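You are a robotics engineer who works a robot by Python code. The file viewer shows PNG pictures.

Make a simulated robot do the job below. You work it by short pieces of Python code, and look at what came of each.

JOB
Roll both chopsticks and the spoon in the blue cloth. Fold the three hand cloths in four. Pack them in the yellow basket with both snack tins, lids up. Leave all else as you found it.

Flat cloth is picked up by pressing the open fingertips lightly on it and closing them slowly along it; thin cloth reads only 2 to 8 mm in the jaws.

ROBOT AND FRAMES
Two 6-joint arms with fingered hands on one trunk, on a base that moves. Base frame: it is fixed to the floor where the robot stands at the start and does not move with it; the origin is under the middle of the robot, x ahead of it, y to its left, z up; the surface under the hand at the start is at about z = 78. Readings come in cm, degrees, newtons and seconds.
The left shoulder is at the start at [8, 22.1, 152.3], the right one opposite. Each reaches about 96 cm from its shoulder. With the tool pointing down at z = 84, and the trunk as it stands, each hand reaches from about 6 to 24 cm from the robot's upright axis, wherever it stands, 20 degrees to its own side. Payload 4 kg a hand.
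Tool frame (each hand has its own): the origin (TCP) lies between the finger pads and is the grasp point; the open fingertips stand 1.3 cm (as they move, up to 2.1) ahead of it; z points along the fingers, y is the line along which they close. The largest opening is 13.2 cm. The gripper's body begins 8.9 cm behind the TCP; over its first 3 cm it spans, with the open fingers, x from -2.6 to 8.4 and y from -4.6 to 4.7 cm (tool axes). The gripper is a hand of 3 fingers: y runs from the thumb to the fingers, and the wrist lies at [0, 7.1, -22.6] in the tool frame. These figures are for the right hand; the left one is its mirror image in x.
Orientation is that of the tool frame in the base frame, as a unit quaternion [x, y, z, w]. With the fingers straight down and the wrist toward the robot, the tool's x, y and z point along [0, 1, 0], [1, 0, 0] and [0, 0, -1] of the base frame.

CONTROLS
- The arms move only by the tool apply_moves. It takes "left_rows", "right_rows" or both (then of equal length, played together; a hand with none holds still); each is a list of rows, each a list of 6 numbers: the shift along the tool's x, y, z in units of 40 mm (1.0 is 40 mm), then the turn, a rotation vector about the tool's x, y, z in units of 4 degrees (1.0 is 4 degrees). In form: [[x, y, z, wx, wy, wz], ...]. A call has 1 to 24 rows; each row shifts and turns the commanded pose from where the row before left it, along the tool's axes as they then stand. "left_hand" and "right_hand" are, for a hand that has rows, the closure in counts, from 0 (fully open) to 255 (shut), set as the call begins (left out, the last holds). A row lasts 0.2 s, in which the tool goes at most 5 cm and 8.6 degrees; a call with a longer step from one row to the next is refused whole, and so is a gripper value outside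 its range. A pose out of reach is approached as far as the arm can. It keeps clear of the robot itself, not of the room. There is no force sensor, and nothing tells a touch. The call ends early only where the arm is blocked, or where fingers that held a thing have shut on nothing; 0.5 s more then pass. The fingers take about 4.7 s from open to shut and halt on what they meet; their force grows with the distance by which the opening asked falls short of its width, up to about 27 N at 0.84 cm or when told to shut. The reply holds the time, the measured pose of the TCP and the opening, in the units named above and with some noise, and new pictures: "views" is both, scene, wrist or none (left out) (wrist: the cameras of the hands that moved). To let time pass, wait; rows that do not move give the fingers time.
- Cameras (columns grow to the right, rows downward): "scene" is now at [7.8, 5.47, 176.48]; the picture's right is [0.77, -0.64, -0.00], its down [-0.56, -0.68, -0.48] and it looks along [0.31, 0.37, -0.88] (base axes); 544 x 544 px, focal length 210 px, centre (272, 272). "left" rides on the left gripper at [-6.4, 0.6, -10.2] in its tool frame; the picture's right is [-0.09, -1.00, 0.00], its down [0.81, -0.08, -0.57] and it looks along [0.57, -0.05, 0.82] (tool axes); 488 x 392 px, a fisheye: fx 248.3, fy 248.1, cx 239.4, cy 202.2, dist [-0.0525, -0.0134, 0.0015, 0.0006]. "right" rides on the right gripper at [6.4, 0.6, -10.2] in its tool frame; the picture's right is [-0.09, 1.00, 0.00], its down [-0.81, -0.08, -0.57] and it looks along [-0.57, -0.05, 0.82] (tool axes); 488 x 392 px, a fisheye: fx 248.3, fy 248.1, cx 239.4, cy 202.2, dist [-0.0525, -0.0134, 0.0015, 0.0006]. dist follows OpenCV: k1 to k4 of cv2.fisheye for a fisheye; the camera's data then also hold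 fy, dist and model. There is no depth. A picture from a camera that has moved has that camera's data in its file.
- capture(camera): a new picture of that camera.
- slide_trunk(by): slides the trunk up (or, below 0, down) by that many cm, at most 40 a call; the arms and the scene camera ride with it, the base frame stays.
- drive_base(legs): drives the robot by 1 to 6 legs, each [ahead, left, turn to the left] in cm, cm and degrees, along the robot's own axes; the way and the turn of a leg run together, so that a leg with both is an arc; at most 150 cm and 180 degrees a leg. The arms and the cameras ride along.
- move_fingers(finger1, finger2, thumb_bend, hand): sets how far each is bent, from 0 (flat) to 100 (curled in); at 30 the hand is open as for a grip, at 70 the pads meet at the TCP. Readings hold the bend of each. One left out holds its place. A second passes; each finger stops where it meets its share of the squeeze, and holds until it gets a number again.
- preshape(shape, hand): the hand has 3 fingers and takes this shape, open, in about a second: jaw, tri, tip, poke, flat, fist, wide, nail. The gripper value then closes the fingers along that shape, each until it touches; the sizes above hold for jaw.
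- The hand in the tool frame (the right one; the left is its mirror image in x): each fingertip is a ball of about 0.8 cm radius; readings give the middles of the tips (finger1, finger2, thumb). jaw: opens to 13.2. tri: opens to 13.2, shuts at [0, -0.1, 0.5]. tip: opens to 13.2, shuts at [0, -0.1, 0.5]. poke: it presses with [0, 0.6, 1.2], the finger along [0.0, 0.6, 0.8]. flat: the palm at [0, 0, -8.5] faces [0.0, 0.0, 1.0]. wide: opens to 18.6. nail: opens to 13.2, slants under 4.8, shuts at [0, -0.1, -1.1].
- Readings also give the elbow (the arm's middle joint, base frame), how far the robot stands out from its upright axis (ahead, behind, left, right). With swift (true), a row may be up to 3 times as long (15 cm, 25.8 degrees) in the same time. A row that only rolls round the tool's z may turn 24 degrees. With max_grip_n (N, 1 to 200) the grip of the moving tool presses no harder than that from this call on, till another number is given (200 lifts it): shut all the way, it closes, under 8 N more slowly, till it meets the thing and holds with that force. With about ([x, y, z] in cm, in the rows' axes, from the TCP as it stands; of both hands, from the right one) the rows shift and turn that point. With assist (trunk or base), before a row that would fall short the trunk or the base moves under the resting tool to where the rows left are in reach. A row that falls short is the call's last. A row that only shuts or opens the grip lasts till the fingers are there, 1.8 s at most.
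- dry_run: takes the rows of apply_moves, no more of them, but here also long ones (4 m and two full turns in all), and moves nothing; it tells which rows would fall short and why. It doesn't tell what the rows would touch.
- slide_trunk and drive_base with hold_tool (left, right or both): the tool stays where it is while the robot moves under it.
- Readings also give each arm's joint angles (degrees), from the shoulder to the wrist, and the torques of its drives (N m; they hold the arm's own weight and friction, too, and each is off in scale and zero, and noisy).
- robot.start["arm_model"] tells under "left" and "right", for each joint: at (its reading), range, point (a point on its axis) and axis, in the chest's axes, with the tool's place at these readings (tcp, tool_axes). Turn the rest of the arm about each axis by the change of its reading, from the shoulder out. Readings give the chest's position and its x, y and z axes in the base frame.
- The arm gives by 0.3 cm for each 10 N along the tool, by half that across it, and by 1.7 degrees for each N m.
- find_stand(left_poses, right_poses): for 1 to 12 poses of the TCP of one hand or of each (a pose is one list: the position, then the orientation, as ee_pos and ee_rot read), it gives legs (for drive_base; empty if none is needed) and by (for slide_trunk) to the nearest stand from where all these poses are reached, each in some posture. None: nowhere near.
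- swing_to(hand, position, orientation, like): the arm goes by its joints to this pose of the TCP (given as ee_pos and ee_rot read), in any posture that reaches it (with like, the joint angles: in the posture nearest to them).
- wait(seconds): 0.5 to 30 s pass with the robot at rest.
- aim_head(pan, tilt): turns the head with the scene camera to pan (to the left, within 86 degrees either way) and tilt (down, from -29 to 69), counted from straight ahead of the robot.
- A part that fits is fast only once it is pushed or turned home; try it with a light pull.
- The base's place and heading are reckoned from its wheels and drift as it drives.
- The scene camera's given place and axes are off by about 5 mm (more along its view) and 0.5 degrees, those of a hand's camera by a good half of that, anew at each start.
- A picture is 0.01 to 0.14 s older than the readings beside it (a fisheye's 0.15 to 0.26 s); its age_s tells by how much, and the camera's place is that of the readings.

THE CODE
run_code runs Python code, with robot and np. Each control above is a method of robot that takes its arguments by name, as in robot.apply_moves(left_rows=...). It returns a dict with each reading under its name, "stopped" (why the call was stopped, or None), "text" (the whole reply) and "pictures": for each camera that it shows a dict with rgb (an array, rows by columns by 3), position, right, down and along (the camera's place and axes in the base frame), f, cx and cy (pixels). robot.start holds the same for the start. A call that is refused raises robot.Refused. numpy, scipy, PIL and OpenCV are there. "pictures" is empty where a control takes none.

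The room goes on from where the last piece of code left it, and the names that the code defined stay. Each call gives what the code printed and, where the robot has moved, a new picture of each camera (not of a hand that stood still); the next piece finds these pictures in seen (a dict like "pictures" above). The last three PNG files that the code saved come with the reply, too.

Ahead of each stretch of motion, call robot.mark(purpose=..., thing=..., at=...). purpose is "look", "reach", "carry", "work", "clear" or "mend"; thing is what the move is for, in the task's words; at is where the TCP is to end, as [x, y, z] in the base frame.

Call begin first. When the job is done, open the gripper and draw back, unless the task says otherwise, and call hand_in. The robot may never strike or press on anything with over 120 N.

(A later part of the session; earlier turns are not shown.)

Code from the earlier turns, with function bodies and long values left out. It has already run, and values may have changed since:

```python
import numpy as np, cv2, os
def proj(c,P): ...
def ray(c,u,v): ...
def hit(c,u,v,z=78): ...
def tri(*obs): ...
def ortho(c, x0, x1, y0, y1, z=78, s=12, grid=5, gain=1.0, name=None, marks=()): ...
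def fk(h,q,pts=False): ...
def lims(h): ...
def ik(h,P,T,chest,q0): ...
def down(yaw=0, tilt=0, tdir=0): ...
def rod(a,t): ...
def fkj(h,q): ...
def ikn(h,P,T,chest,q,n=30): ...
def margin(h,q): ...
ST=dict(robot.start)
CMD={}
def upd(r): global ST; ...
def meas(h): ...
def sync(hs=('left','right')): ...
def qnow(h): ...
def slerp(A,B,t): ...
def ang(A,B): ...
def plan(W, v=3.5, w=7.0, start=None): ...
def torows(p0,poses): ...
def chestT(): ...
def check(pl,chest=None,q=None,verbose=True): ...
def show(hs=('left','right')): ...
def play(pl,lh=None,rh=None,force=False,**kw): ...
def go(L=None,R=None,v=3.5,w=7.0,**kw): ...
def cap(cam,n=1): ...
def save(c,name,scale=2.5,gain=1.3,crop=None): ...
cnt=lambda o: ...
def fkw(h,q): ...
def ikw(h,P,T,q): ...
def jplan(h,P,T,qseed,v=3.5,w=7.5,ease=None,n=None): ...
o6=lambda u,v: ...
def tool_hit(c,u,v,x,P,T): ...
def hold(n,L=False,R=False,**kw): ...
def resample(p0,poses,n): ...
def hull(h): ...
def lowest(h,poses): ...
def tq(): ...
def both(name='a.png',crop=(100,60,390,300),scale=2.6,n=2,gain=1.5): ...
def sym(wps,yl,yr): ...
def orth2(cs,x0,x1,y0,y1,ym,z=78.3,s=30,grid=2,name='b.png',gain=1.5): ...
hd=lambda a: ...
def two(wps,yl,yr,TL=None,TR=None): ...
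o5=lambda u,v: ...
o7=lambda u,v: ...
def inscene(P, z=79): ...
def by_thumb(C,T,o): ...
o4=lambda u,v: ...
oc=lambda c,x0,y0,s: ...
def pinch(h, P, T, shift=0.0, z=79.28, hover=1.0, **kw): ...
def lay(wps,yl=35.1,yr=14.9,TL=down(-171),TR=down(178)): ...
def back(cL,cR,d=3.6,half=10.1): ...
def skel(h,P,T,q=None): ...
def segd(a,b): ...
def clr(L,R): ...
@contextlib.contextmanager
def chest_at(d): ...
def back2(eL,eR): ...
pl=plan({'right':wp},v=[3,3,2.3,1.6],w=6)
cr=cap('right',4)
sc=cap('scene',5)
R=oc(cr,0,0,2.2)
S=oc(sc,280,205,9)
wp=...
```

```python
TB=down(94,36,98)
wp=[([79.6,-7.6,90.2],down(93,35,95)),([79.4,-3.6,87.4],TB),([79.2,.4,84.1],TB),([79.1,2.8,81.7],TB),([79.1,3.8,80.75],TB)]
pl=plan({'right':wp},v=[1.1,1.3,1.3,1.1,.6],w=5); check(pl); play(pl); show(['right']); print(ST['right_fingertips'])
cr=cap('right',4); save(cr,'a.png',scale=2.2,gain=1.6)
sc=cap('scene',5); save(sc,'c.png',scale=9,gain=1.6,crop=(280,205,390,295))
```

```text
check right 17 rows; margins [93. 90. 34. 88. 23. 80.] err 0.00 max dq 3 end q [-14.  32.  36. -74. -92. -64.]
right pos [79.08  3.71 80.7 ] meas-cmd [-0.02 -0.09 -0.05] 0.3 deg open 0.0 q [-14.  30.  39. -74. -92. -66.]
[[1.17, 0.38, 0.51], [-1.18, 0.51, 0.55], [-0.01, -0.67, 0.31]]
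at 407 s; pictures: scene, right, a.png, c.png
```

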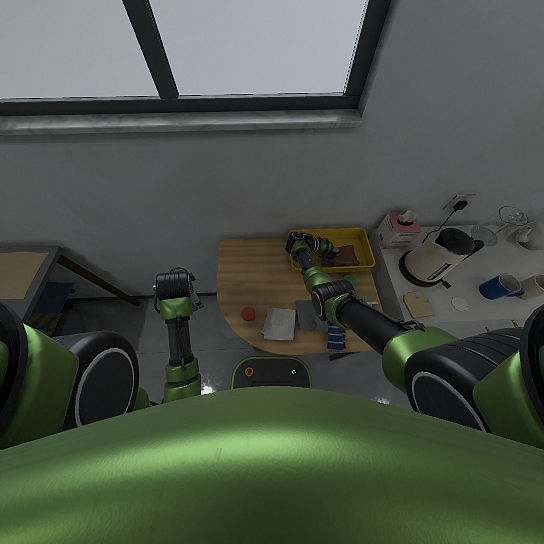

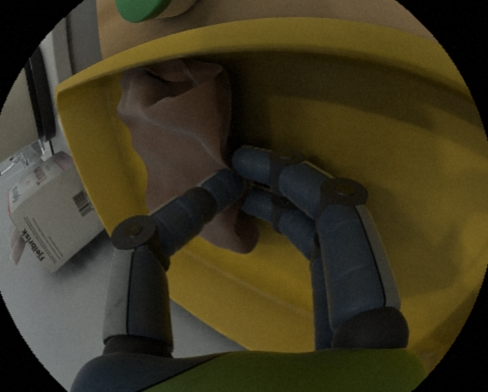

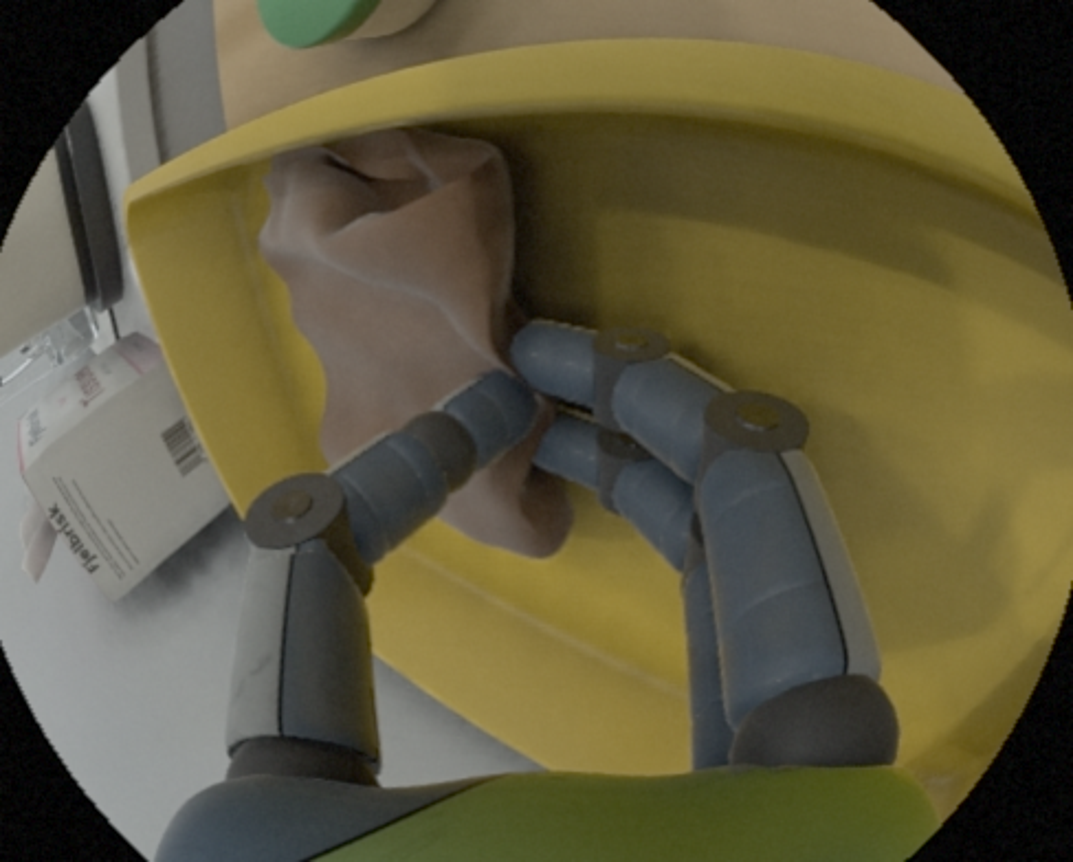

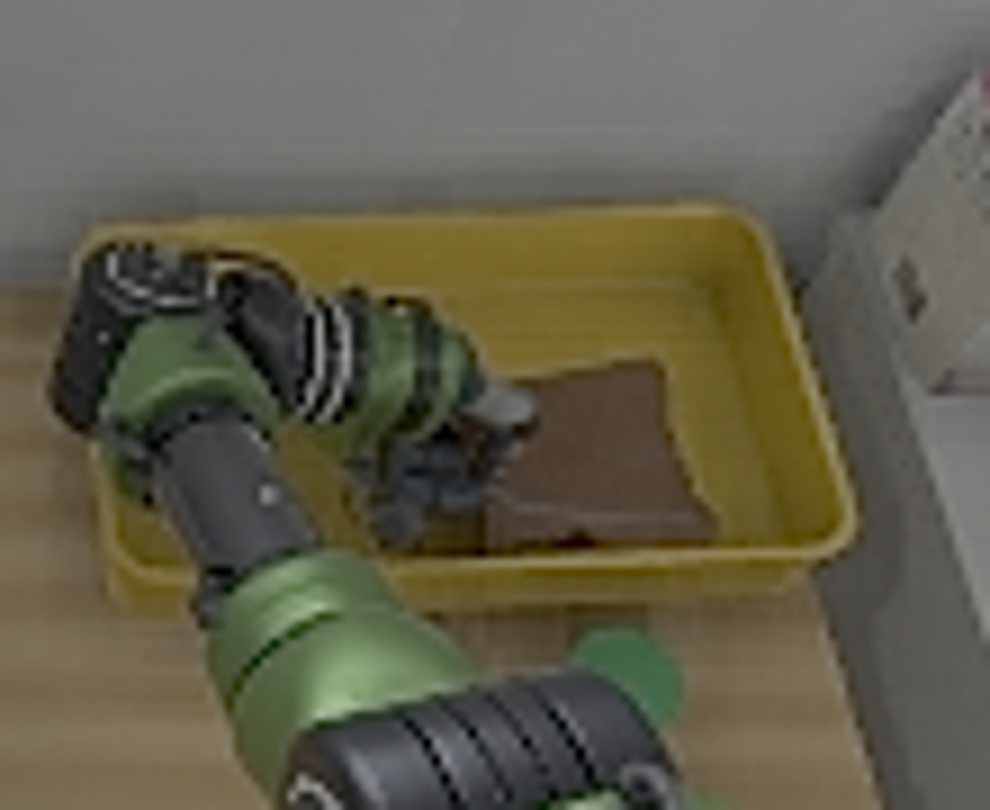

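```python
robot.mark(purpose='clear',thing='brown hand cloth',at=[76,8,91])
P,T=CMD['right']
play({'right':[(P-T[:,1]*0.8*(j+1)/5,T) for j in range(5)]},rh=cnt(2.4))
P,T=CMD['right']
pl=plan({'right':[(P+[0,2.2,0.8],T),(P+[-.3,3.6,3.8],down(96,28,100)),([77,7,91],down(112,8,110))]},v=[1.1,1.6,2.3],w=6.5); check(pl); play(pl); show(['right'])
cr=cap('right',5); save(cr,'a.png',scale=2.2,gain=1.7)
ortho(cr,68,95,-16,16,z=78.9,s=32,grid=2,gain=1.8,name='b.png')
sc=cap('scene',5); ortho(sc,38,95,-18,58,z=78.8,s=14,gain=1.5,name='c.png')
```

```text
check right 10 rows; margins [91. 83. 37. 90. 20. 60.] err 0.01 max dq 10 end q [  -8.   17.   89.  -46.  -91. -112.]
right pos [76.92  6.95 90.92] meas-cmd [-0.08 -0.05 -0.08] 0.3 deg open 2.3 q [  -8.   16.   90.  -46.  -91. -112.]
at 411 s; pictures: scene, right, a.png, b.png, c.png
```

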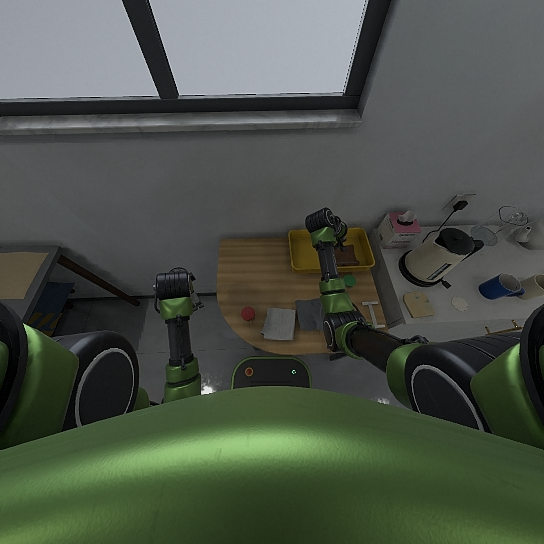

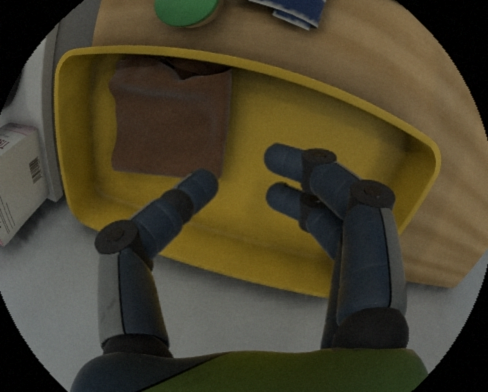

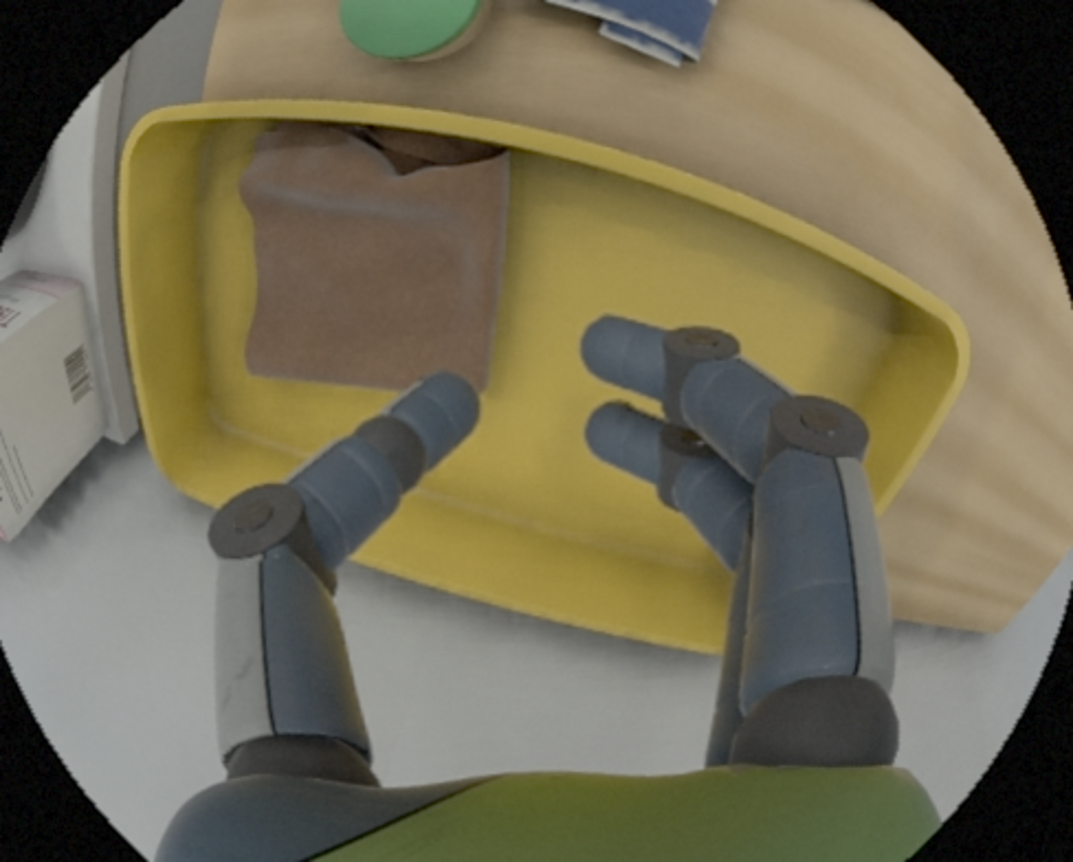

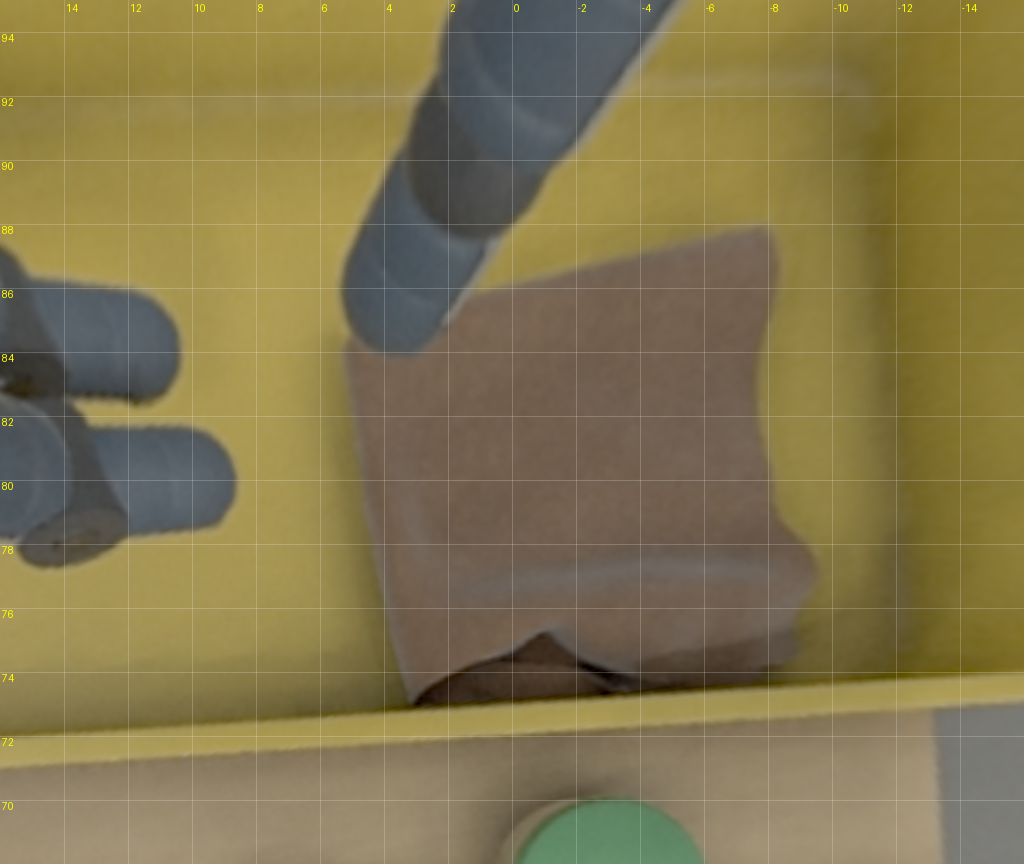

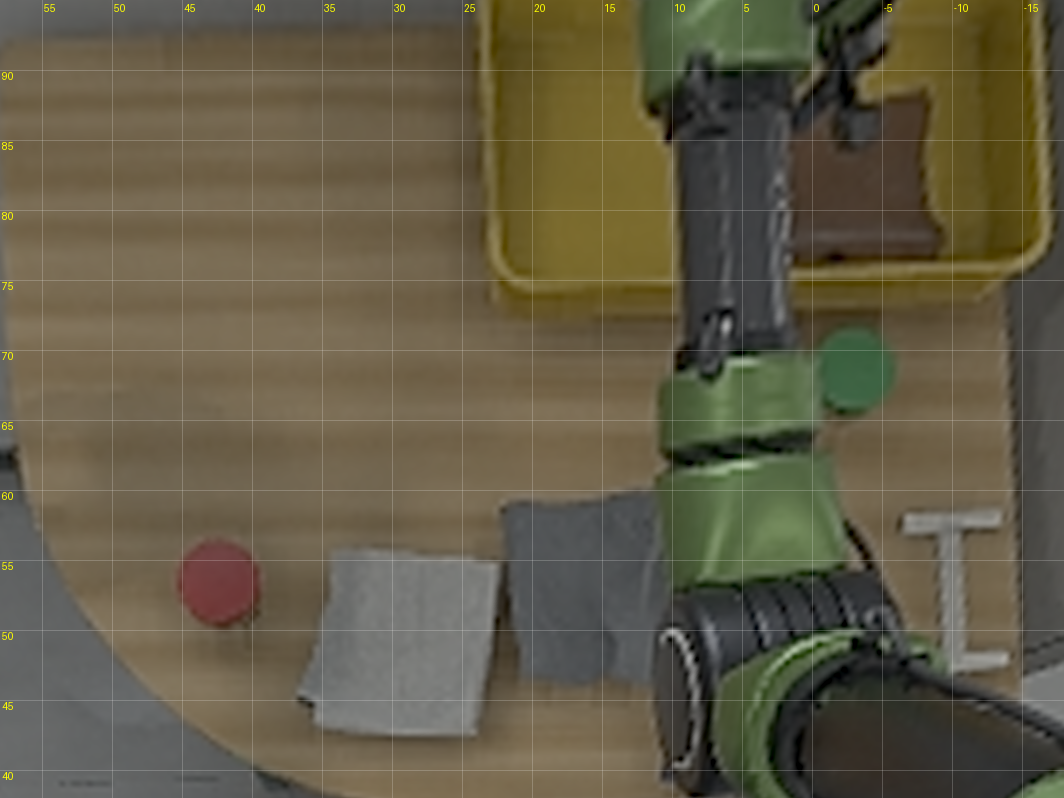

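```python
robot.mark(purpose='reach',thing='grey hand cloth: its folded edge',at=[46.6,15.5,79.4])
TG=down(180,9,180)
pl=plan({'right':[([60,12,90],down(152,8,150)),([46.8,15.5,83],TG)]},v=[3.2,2.6],w=7.5); check(pl); play(pl,rh=cnt(2.8)); show(['right'])
cr=cap('right',5); save(cr,'a.png',scale=2.4,gain=1.7)
ortho(cr,38,62,4,38,z=78.8,s=30,grid=2,gain=1.8,name='b.png',marks=[meas('right')[0]])
```

```text
check right 12 rows; margins [ 80.  26.  19. 119.  26.  31.] err 0.00 max dq 7 end q [ -27.  -40.  127.  -29.  -45. -140.]
right pos [46.67 15.42 82.97] meas-cmd [-0.13 -0.08 -0.03] 0.1 deg open 2.66 q [ -26.  -41.  127.  -29.  -44. -141.]
at 414 s; pictures: scene, right, a.png, b.png
```

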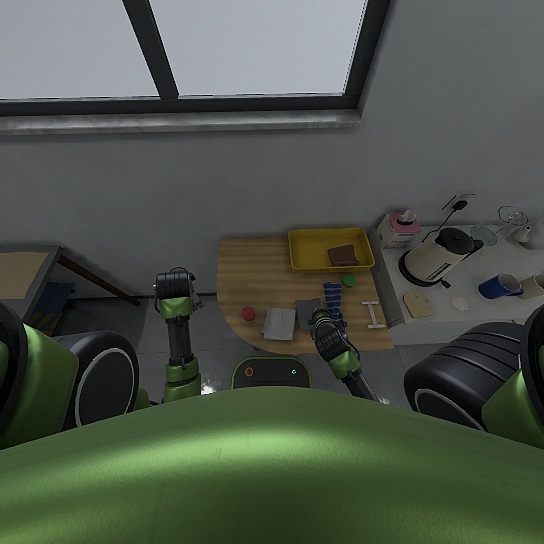

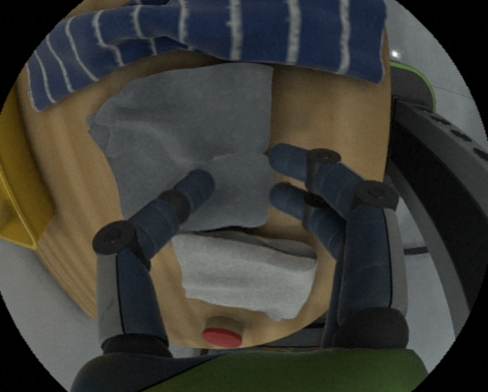

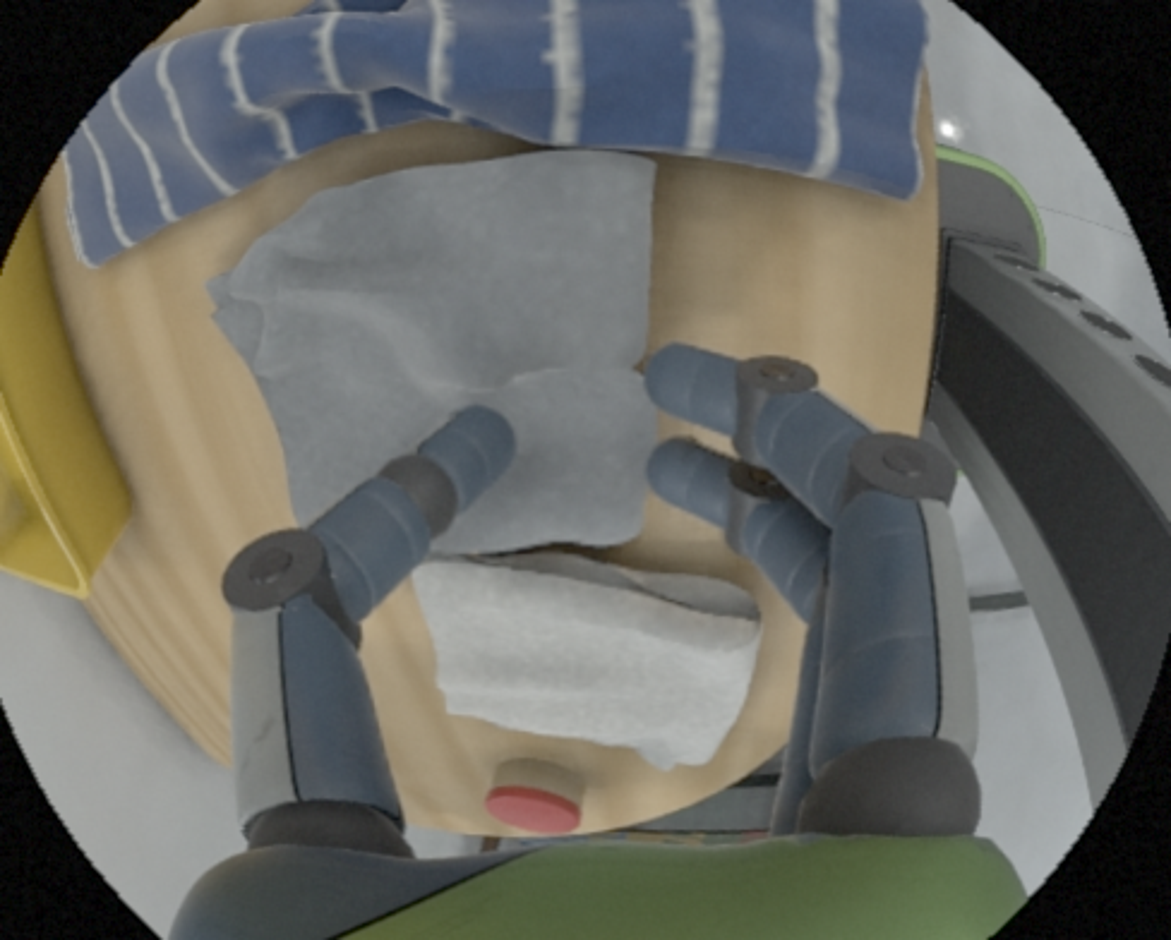

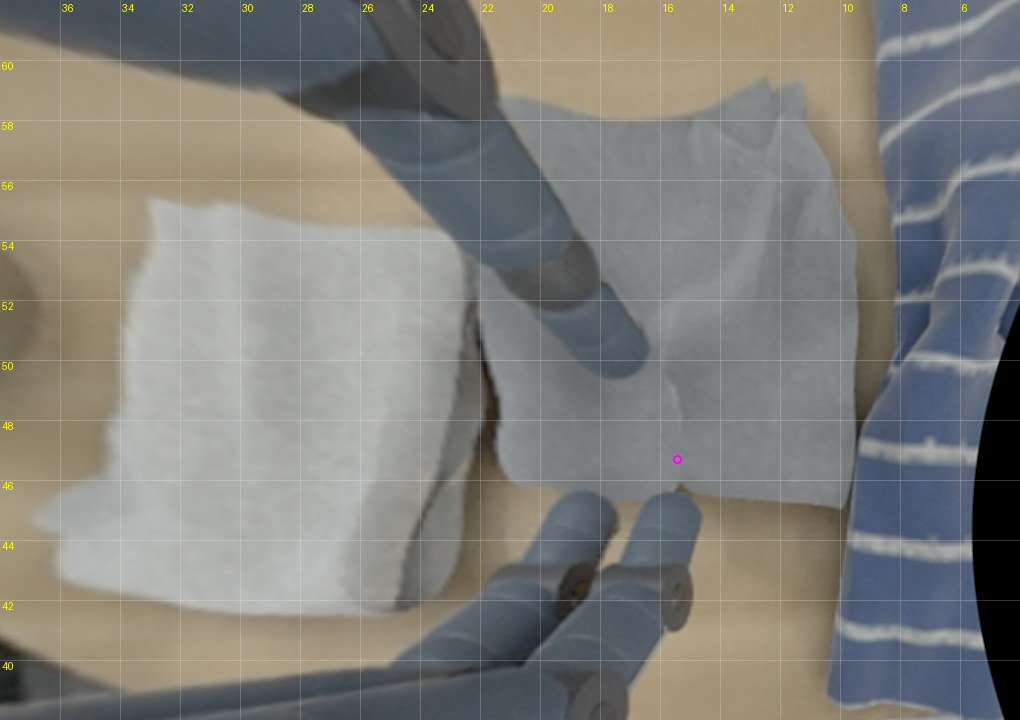

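```python
def edge_grab(P,yaw,z=79.4,lean=5):
    T=down(yaw,lean,yaw); P=np.array([P[0],P[1],z])
    go(R=[(P+[0,0,1.8],T),(P,T)],v=[1.8,.5])
    o=ST['right_opening']; n=max(2,int(round(o/.56))); Q=P-hd(yaw)*o/2
    play({'right':[(P+(Q-P)*(j+1)/n,T) for j in range(n)]},rh=255,max_grip_n=200)
    show(['right']); print(ST['right_fingertips'])
edge_grab([46.6,15.55],180)
cr=cap('right',4); save(cr,'a.png',scale=3.5,gain=1.7,crop=(100,40,400,300))
robot.mark(purpose='carry',thing='grey hand cloth into the yellow basket',at=[49,15.5,83.5])
go(R=[(CMD['right'][0]+[0.6,0,4],None)],v=1.0); print(ST['right_fingertips'])
cr=cap('right',4); save(cr,'b.png',scale=3.5,gain=1.7,crop=(100,40,400,300))
```

```text
right pos [47.85 15.55 79.68] meas-cmd [-0.1   0.    0.28] 0.3 deg open 0.0 q [ -22.  -36.  121.  -22.  -44. -148.]
[[1.18, 1.06, 0.58], [-1.16, 1.29, 0.72], [-0.02, -0.82, 0.41]]
[[1.2, 0.51, 0.61], [-1.19, 0.72, 0.43], [-0.05, -0.8, 0.3]]
at 420 s; pictures: scene, right, a.png, b.png
```

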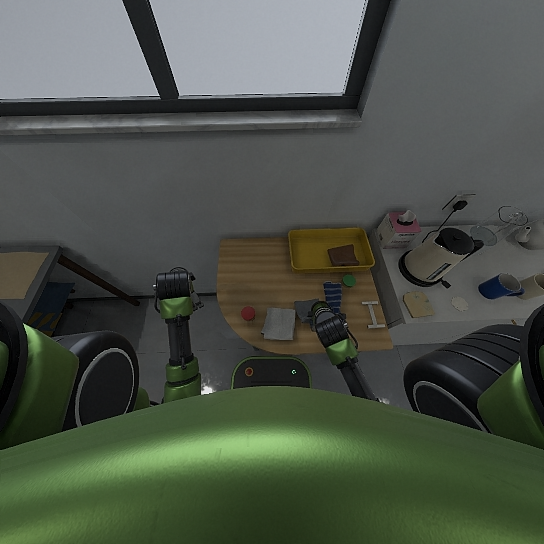

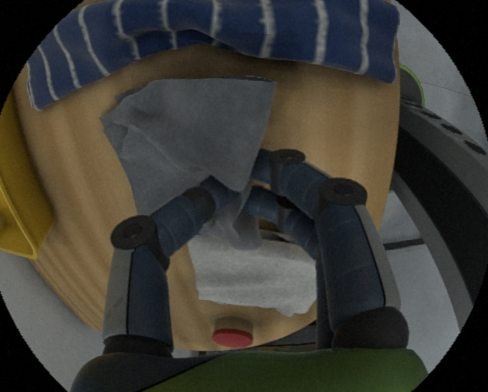

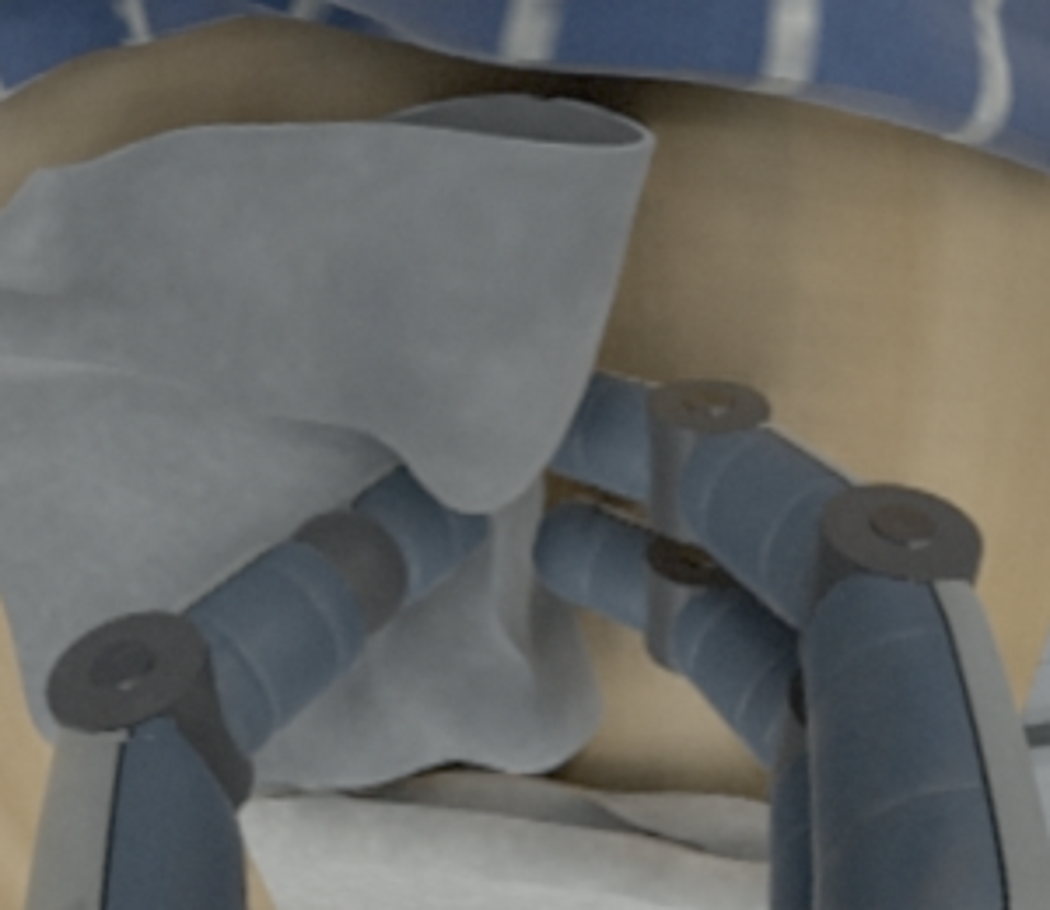

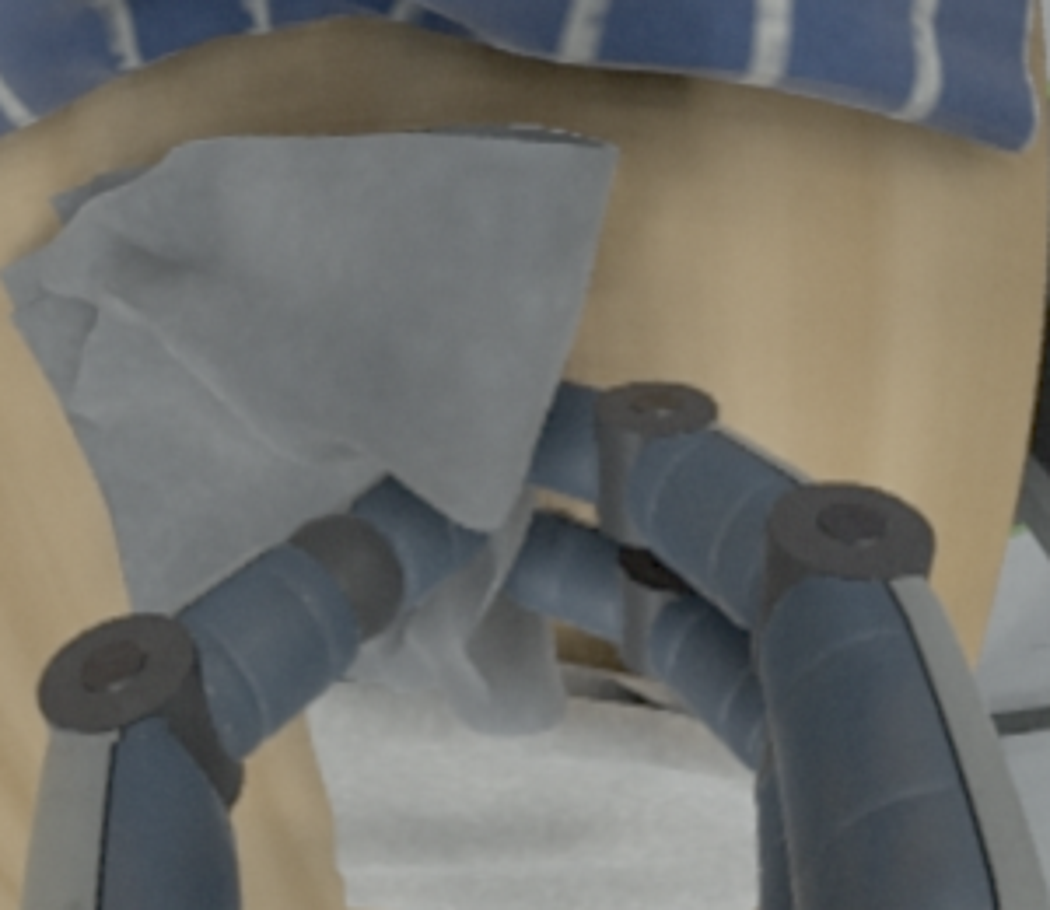

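```python
robot.mark(purpose='carry',thing='grey hand cloth into the yellow basket',at=[79.2,3.6,82.2])
wp=[([52,15.5,89.5],down(179,3,180)),([57,15,94.5],down(170)),([67,10,98],down(136)),([78,2,97],down(100,14,95)),([80.2,-4.5,95],down(93,28,94)),([80.2,-7.8,93.3],down(93,33,95))]
pl=plan({'right':wp},v=[1.6,2.2,3,3,2.2,1.4],w=6.5); check(pl); play(pl); show(['right']); print(ST['right_fingertips'])
cr=cap('right',4); save(cr,'a.png',scale=2.2,gain=1.7)
sc=cap('scene',5); save(sc,'c.png',scale=9,gain=1.7,crop=(280,205,390,295))
```

```text
check right 28 rows; margins [87. 32. 13. 91. 16. 11.] err 0.00 max dq 7 end q [ -1.  25.  70. -73. -89. -95.]
right pos [80.15 -7.82 93.21] meas-cmd [-0.05 -0.02 -0.09] 0.4 deg open 0.02 q [ -0.  24.  72. -72. -89. -96.]
[[1.2, 0.4, 0.51], [-1.2, 0.62, 0.42], [-0.05, -0.8, 0.3]]
at 428 s; pictures: scene, right, a.png, c.png
```

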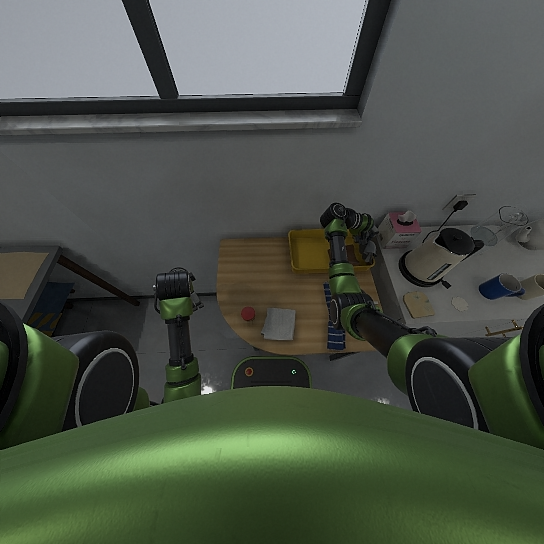

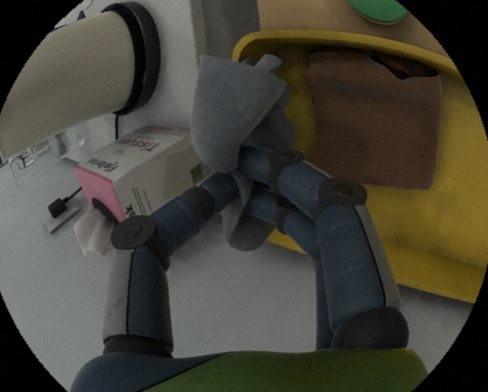

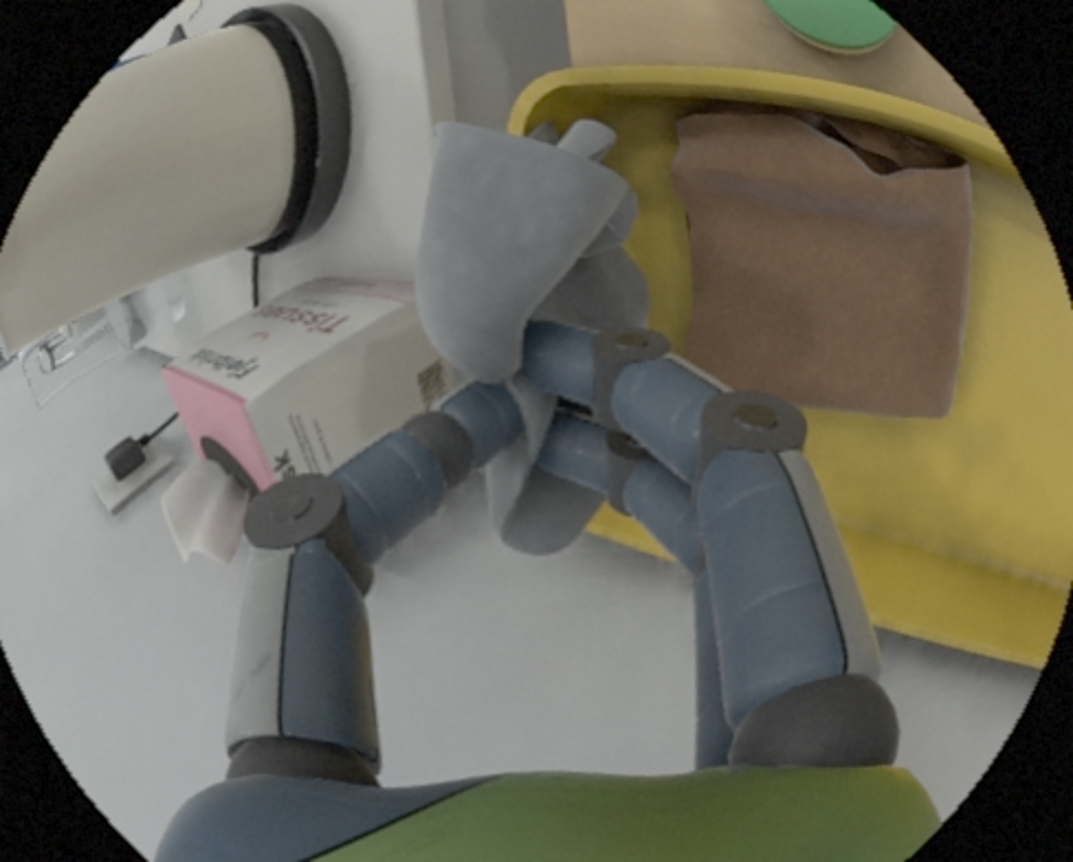

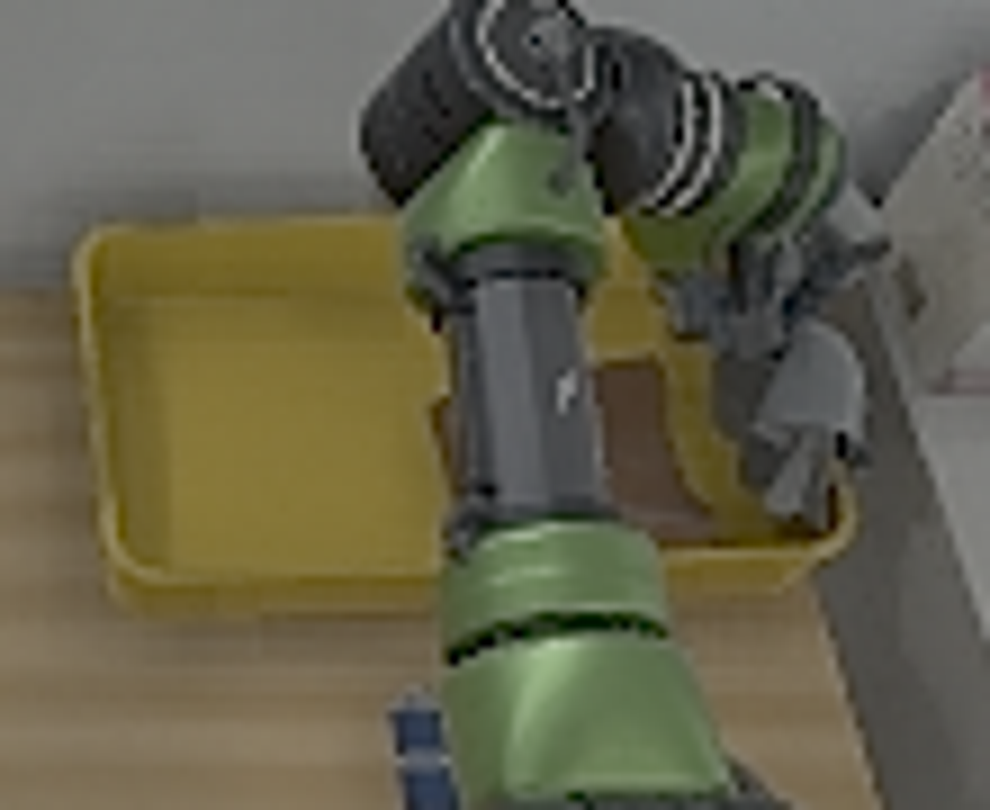

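```python
R=oc(cr,0,0,2.2); S=oc(sc,280,205,9)
for a,b in (((437,125),(862,460)),((612,135),(790,510)),((648,305),(745,470)),((628,182),(757,428)),((545,122),(815,527)),((945,415),(432,405))):
    X,e=tri(R(*a),S(*b)); print(X.round(1),e)
```

```text
[ 73.8 -10.9  91.4] [array([ 2.8, -1.4]), array([ 0.3, -0.3])]
[74.7 -9.8 85.2] [array([-4.4, -0.7]), array([-0.8,  0.1])]
[ 85.  -13.3  73.7] [array([-6.5, -6.7]), array([-2.1, -1.2])]
[75.1 -6.  92.1] [array([1.6, 0.4]), array([ 0.2, -0. ])]
[ 74.4 -12.   84.4] [array([ 4.4, -0.5]), array([ 0.8, -0.3])]
[84.5  4.8 79.3] [array([-0.1,  3.6]), array([0.1, 0.7])]
at 428 s; pictures: none, as the robot has not moved
```

```python
wp=[([80.0,-6.0,91.3],TB),([79.6,-2.4,88.3],TB),([79.3,1.0,85.0],TB),([79.2,2.8,83.0],TB),([79.2,3.5,82.0],TB)]
pl=plan({'right':wp},v=[1.1,1.3,1.3,1.1,.6],w=5); check(pl); play(pl); show(['right']); print(ST['right_fingertips'])
cr=cap('right',4); save(cr,'a.png',scale=2.2,gain=1.7)
sc=cap('scene',5); save(sc,'c.png',scale=9,gain=1.7,crop=(280,205,390,295))
```

```text
check right 17 rows; margins [93. 90. 39. 88. 22. 78.] err 0.01 max dq 3 end q [-14.  30.  41. -74. -93. -68.]
right pos [79.13  3.46 81.99] meas-cmd [-0.07 -0.04 -0.01] 0.3 deg open 0.02 q [-14.  29.  44. -74. -93. -69.]
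[[1.2, 0.4, 0.51], [-1.2, 0.62, 0.42], [-0.05, -0.8, 0.3]]
at 432 s; pictures: scene, right, a.png, c.png
```

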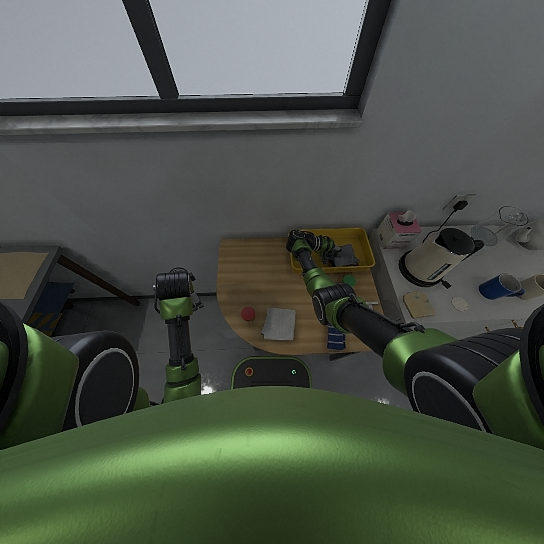

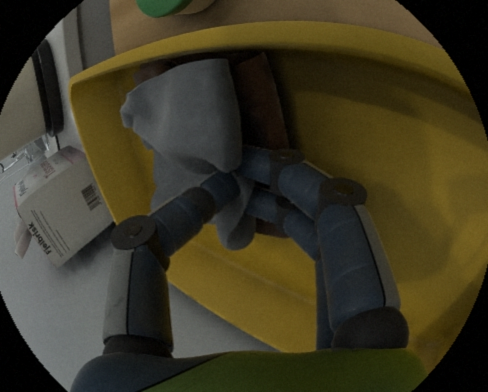

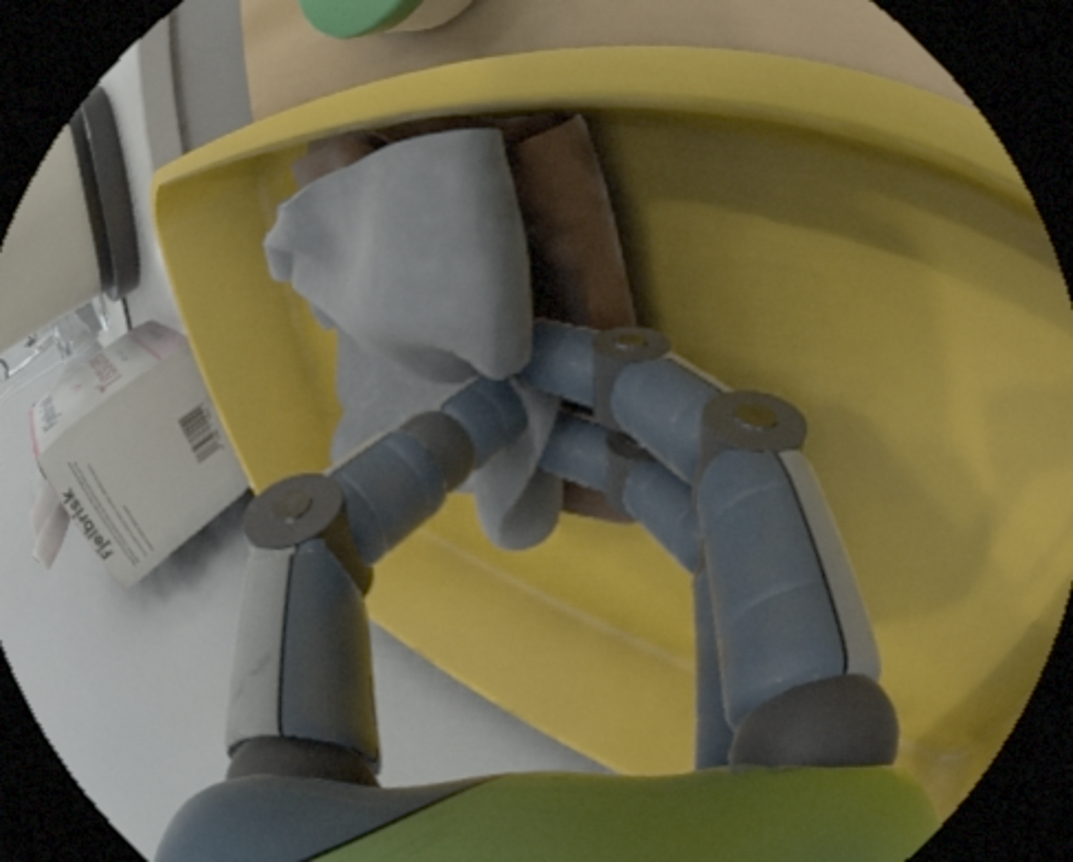

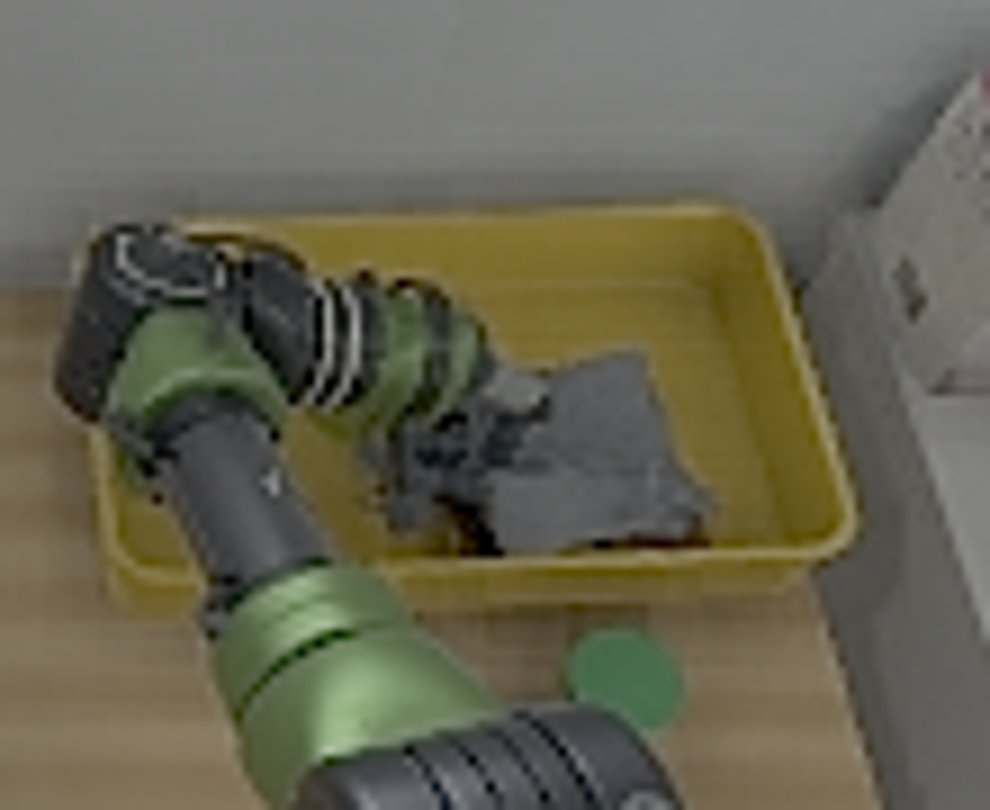

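```python
robot.mark(purpose='clear',thing='grey hand cloth',at=[76,9,91])
P,T=CMD['right']
play({'right':[(P-T[:,1]*0.8*(j+1)/5,T) for j in range(5)]},rh=cnt(2.8))
P,T=CMD['right']
pl=plan({'right':[(P+[0,3.0,0.6],T),(P+[-.3,4.6,3.2],down(96,28,102)),([77,9,91.5],down(112,8,110))]},v=[1.1,1.6,2.3],w=6.5); check(pl); play(pl); show(['right'])
cr=cap('right',5); save(cr,'a.png',scale=2.2,gain=1.7)
ortho(cr,68,95,-16,16,z=80,s=32,grid=2,gain=1.8,name='b.png')
sc=cap('scene',5); save(sc,'c.png',scale=9,gain=1.7,crop=(280,205,390,295))
```

```text
check right 9 rows; margins [91. 84. 41. 90. 19. 61.] err 0.01 max dq 11 end q [ -10.   18.   89.  -47.  -93. -111.]
right pos [76.91  8.93 91.49] meas-cmd [-0.09 -0.07 -0.01] 0.2 deg open 2.74 q [ -10.   17.   90.  -47.  -93. -111.]
at 436 s; pictures: scene, right, a.png, b.png, c.png
```

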